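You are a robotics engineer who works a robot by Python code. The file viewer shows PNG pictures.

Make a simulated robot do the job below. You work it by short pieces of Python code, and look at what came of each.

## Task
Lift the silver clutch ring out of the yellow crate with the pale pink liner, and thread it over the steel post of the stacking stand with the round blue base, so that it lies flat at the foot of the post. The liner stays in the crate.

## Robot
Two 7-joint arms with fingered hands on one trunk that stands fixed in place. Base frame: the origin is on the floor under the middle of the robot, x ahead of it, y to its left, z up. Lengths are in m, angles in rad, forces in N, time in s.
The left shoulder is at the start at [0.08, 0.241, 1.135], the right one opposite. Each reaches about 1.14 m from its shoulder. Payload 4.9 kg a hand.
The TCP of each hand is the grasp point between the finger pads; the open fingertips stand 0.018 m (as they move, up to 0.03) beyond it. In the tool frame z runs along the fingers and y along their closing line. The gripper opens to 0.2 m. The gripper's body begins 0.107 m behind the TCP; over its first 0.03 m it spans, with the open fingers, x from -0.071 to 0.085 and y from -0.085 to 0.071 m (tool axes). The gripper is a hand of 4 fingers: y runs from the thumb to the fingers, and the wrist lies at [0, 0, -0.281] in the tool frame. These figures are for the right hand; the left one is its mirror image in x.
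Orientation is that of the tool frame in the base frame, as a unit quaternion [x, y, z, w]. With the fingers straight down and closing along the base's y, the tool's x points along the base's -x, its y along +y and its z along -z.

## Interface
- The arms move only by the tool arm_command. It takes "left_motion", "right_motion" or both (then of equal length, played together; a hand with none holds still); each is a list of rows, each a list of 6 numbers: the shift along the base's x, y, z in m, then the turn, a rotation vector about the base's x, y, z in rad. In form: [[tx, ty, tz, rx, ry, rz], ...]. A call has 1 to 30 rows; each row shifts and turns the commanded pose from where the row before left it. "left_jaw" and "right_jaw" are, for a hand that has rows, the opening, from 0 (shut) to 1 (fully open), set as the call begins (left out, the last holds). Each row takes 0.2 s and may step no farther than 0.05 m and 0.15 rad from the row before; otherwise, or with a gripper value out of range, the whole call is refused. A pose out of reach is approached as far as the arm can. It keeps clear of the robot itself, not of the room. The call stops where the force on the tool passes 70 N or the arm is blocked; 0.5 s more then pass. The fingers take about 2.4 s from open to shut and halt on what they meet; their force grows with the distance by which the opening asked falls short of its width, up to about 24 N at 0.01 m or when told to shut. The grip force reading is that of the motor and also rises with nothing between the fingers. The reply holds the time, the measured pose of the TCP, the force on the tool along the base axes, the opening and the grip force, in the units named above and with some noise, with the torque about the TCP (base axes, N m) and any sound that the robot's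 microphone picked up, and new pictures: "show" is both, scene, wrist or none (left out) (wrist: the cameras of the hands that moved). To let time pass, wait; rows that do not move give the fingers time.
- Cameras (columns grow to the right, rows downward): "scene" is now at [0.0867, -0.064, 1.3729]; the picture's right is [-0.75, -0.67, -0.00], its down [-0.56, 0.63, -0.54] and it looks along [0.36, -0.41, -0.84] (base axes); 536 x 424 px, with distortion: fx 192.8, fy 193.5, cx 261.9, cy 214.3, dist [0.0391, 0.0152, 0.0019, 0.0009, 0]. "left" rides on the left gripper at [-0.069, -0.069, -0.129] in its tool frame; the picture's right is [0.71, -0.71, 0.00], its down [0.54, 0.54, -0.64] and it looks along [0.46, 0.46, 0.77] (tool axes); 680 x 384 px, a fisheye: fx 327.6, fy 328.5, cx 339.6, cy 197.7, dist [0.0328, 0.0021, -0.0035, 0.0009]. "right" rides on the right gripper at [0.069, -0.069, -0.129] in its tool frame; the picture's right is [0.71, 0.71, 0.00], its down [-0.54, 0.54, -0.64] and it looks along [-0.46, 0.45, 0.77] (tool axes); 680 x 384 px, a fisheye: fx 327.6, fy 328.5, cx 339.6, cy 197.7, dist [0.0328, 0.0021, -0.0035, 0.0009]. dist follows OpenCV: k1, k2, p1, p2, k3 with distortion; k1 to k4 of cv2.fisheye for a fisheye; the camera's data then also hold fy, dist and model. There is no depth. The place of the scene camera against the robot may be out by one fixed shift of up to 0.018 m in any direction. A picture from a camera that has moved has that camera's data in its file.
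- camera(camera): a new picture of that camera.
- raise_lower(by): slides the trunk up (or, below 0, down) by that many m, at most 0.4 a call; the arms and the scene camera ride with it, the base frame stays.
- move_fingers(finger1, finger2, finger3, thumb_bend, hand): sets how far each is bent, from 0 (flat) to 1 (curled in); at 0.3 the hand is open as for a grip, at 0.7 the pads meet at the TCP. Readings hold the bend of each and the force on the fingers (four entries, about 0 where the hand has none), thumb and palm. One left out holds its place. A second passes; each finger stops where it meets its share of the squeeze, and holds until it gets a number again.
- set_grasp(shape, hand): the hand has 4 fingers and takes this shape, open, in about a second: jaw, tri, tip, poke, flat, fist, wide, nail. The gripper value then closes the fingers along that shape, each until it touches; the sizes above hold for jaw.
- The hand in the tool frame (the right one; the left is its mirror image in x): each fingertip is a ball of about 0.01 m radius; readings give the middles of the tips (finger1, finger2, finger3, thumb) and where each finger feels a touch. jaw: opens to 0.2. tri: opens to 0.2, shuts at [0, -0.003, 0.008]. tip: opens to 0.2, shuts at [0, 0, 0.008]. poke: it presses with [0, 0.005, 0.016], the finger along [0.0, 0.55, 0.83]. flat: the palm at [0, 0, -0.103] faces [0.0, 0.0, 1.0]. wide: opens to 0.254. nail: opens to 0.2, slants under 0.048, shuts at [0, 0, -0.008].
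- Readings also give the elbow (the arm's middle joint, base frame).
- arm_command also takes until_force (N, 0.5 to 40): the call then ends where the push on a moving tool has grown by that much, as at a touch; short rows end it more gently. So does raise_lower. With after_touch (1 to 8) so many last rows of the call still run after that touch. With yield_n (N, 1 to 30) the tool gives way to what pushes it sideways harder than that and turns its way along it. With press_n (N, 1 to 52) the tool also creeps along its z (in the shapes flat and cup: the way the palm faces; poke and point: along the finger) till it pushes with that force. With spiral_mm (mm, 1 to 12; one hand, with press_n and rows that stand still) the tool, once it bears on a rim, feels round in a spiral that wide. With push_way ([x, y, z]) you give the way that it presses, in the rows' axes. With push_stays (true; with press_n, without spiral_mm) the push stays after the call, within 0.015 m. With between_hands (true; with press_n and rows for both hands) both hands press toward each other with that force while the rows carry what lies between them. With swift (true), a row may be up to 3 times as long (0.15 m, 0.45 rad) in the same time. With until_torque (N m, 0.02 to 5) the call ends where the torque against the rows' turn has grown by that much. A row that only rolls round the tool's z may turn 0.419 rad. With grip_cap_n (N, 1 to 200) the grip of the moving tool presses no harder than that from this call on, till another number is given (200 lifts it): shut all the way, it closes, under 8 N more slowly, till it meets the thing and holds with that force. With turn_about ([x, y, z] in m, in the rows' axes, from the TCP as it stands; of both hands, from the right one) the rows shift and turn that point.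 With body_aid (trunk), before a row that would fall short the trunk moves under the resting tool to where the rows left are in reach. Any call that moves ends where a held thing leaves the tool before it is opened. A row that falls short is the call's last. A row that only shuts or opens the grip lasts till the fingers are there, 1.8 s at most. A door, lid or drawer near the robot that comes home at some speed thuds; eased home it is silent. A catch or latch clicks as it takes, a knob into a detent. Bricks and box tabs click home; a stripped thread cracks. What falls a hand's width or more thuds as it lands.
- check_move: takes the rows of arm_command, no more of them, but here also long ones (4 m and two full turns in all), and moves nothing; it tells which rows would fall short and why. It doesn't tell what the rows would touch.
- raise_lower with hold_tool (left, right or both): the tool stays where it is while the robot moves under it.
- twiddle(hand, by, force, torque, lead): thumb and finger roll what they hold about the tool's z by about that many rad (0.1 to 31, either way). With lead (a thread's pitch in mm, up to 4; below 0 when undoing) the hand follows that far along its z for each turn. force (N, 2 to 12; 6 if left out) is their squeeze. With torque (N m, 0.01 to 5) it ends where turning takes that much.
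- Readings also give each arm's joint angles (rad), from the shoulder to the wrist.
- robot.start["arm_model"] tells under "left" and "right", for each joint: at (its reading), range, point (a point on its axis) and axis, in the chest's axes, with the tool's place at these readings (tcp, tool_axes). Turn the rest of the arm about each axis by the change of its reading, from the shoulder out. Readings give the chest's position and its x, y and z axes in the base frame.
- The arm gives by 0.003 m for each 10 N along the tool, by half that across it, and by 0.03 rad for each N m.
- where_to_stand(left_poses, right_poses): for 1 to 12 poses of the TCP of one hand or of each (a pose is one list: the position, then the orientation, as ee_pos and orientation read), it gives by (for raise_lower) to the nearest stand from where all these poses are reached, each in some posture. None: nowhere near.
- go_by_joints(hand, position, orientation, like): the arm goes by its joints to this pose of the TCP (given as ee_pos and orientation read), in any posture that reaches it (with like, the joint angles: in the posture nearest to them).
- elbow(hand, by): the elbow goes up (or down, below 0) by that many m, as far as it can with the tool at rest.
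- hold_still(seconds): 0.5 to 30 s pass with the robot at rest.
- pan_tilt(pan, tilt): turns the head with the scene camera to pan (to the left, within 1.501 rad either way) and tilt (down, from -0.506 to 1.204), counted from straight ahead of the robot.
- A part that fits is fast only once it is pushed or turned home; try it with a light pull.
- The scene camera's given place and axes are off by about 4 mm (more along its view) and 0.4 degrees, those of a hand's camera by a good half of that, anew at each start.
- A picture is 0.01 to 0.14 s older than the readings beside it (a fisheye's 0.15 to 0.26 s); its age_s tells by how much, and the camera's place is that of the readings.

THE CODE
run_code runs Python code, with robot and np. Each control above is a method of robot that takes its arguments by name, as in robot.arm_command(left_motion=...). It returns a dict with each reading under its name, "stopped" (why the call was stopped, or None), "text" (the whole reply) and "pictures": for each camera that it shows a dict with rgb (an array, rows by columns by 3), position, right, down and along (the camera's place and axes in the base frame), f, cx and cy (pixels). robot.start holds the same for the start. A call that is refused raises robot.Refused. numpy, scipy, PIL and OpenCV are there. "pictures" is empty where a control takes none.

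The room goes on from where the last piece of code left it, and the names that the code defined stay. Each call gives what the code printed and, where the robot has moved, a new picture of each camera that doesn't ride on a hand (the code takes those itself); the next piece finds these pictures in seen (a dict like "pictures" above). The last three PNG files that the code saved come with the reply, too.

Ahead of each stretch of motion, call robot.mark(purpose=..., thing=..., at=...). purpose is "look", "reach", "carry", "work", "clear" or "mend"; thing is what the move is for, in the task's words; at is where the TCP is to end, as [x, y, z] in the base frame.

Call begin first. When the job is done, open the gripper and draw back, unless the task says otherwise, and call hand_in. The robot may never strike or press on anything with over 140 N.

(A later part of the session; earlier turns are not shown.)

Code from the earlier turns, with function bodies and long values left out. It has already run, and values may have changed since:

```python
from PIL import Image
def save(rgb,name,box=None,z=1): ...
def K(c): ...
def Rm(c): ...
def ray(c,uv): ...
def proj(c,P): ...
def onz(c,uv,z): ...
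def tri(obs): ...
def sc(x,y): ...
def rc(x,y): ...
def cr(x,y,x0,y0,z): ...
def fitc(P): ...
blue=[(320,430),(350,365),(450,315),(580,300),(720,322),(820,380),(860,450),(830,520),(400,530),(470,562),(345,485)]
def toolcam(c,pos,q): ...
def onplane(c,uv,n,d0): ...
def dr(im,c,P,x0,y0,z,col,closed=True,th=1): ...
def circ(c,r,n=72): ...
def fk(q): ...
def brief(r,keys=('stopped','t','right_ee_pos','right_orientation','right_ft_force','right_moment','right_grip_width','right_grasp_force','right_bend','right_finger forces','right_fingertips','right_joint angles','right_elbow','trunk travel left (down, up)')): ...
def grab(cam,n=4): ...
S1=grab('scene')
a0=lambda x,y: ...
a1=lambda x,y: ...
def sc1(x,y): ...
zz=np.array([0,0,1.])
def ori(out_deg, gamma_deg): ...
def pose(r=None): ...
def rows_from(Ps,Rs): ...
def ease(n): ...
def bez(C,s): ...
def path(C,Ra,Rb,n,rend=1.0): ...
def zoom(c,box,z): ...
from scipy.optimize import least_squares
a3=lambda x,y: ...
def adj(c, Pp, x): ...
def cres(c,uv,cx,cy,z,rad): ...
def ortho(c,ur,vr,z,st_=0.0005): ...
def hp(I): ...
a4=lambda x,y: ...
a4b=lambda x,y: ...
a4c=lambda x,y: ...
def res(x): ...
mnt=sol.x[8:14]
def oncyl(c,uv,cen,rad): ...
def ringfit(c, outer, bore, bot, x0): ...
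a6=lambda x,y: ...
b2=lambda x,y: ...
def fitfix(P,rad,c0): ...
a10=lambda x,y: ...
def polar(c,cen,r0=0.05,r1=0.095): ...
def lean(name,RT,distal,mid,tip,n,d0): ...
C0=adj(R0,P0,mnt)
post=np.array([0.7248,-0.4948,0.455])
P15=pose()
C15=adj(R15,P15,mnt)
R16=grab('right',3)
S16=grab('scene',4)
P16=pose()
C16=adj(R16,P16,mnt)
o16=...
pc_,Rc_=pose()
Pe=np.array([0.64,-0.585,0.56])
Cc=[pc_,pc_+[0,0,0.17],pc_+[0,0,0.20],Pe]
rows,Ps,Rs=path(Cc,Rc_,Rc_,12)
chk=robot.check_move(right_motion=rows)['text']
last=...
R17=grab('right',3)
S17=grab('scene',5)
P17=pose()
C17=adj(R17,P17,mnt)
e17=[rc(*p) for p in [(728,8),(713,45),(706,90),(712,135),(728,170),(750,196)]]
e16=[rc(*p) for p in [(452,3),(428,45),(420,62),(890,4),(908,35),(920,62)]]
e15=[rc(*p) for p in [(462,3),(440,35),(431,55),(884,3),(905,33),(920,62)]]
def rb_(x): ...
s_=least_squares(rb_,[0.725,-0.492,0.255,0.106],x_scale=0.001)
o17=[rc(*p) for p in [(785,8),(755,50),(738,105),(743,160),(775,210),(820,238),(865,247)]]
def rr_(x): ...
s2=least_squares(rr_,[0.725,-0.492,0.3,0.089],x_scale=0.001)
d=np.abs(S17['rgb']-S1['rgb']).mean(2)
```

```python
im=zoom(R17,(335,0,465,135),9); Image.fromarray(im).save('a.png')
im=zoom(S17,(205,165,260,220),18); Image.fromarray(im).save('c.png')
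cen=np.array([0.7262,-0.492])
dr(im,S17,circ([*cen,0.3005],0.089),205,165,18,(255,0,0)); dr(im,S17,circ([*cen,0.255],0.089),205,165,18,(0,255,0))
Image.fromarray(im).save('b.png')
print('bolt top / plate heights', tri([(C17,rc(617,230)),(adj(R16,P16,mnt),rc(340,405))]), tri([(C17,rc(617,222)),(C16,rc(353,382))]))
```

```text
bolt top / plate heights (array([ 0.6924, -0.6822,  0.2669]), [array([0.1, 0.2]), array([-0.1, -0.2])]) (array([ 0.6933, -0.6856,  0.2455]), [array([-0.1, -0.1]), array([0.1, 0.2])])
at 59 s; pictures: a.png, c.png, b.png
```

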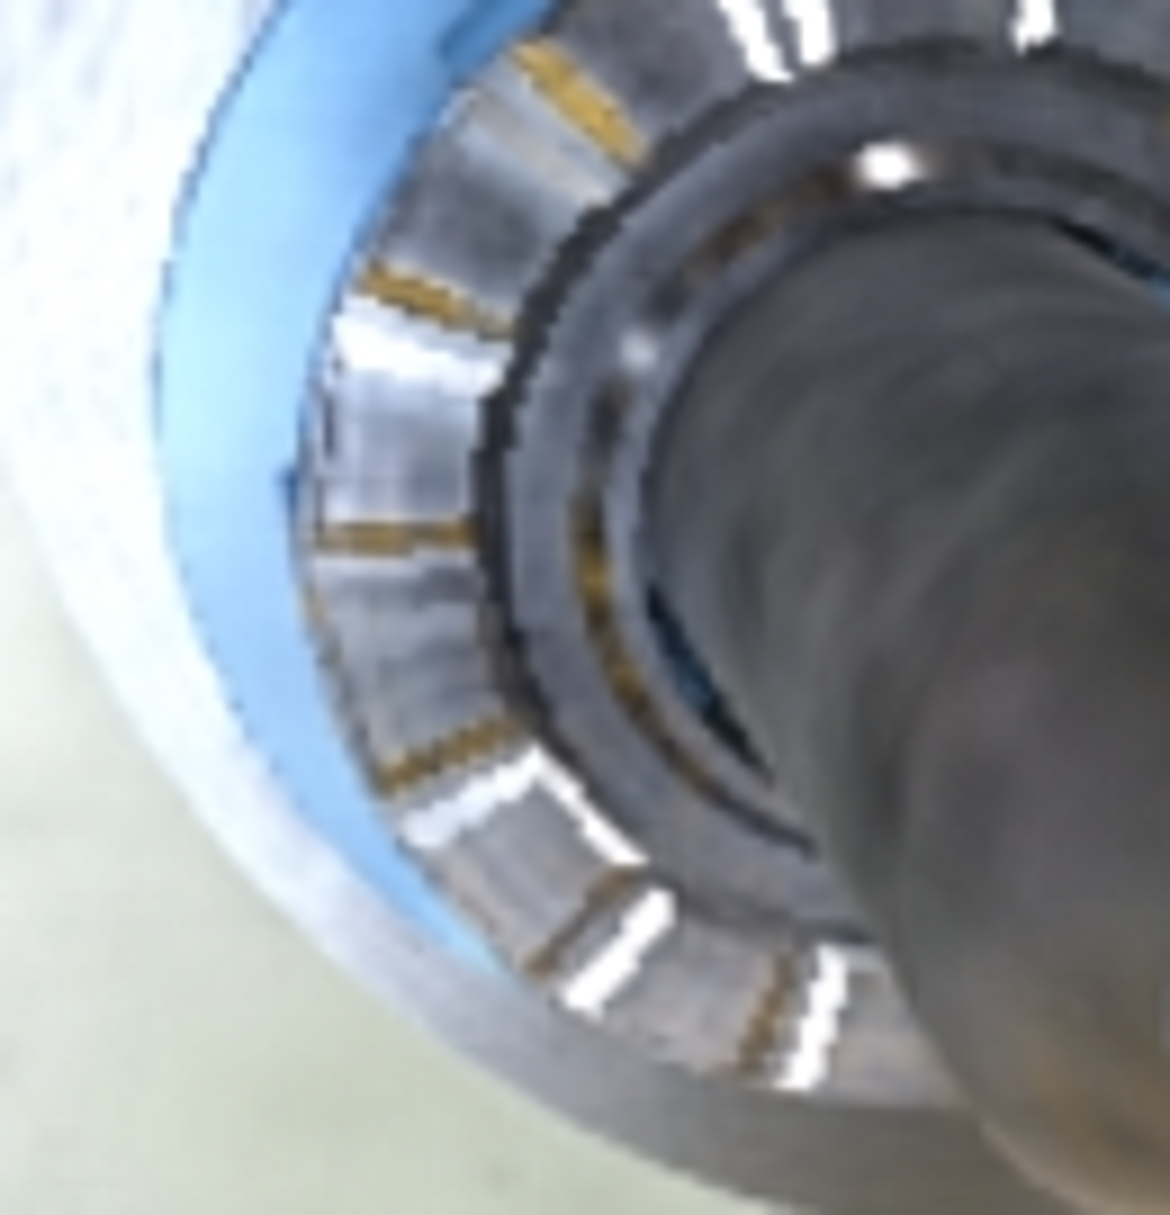

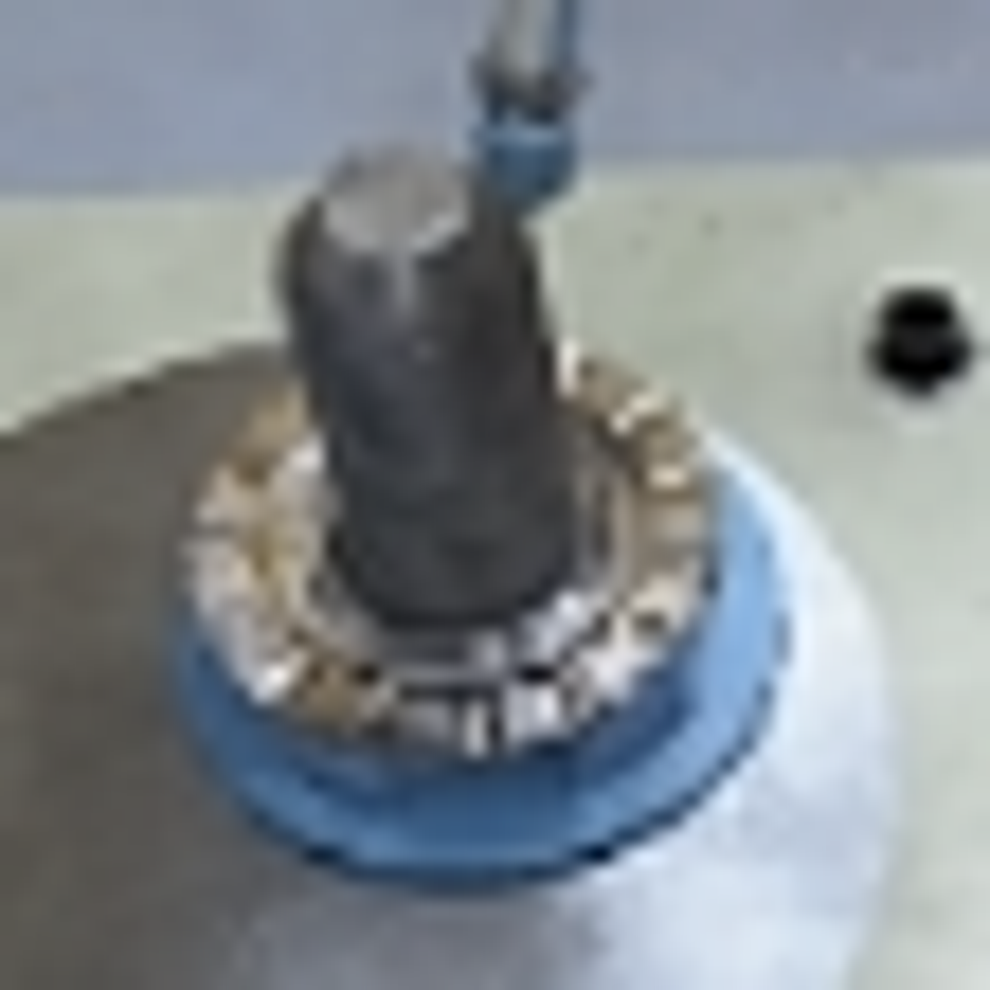

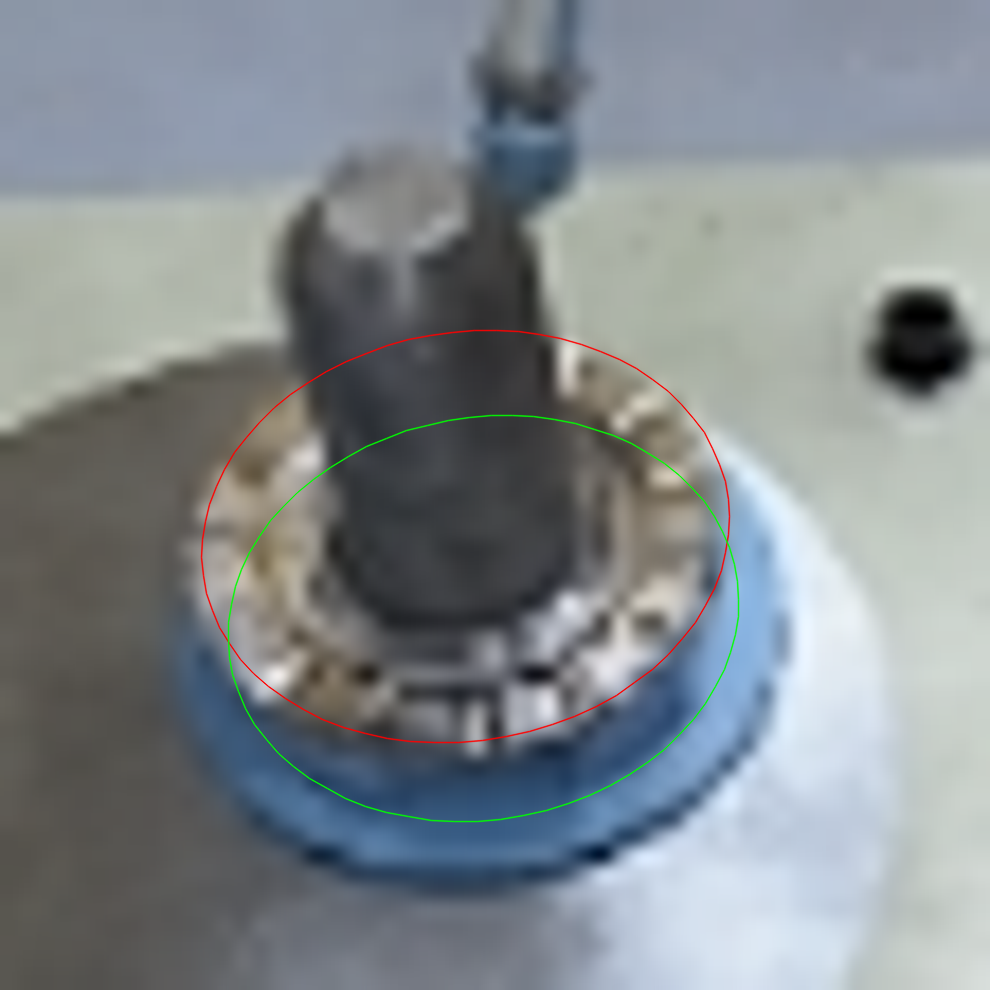

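Request:
hand_in()

```text
Handed in.
```

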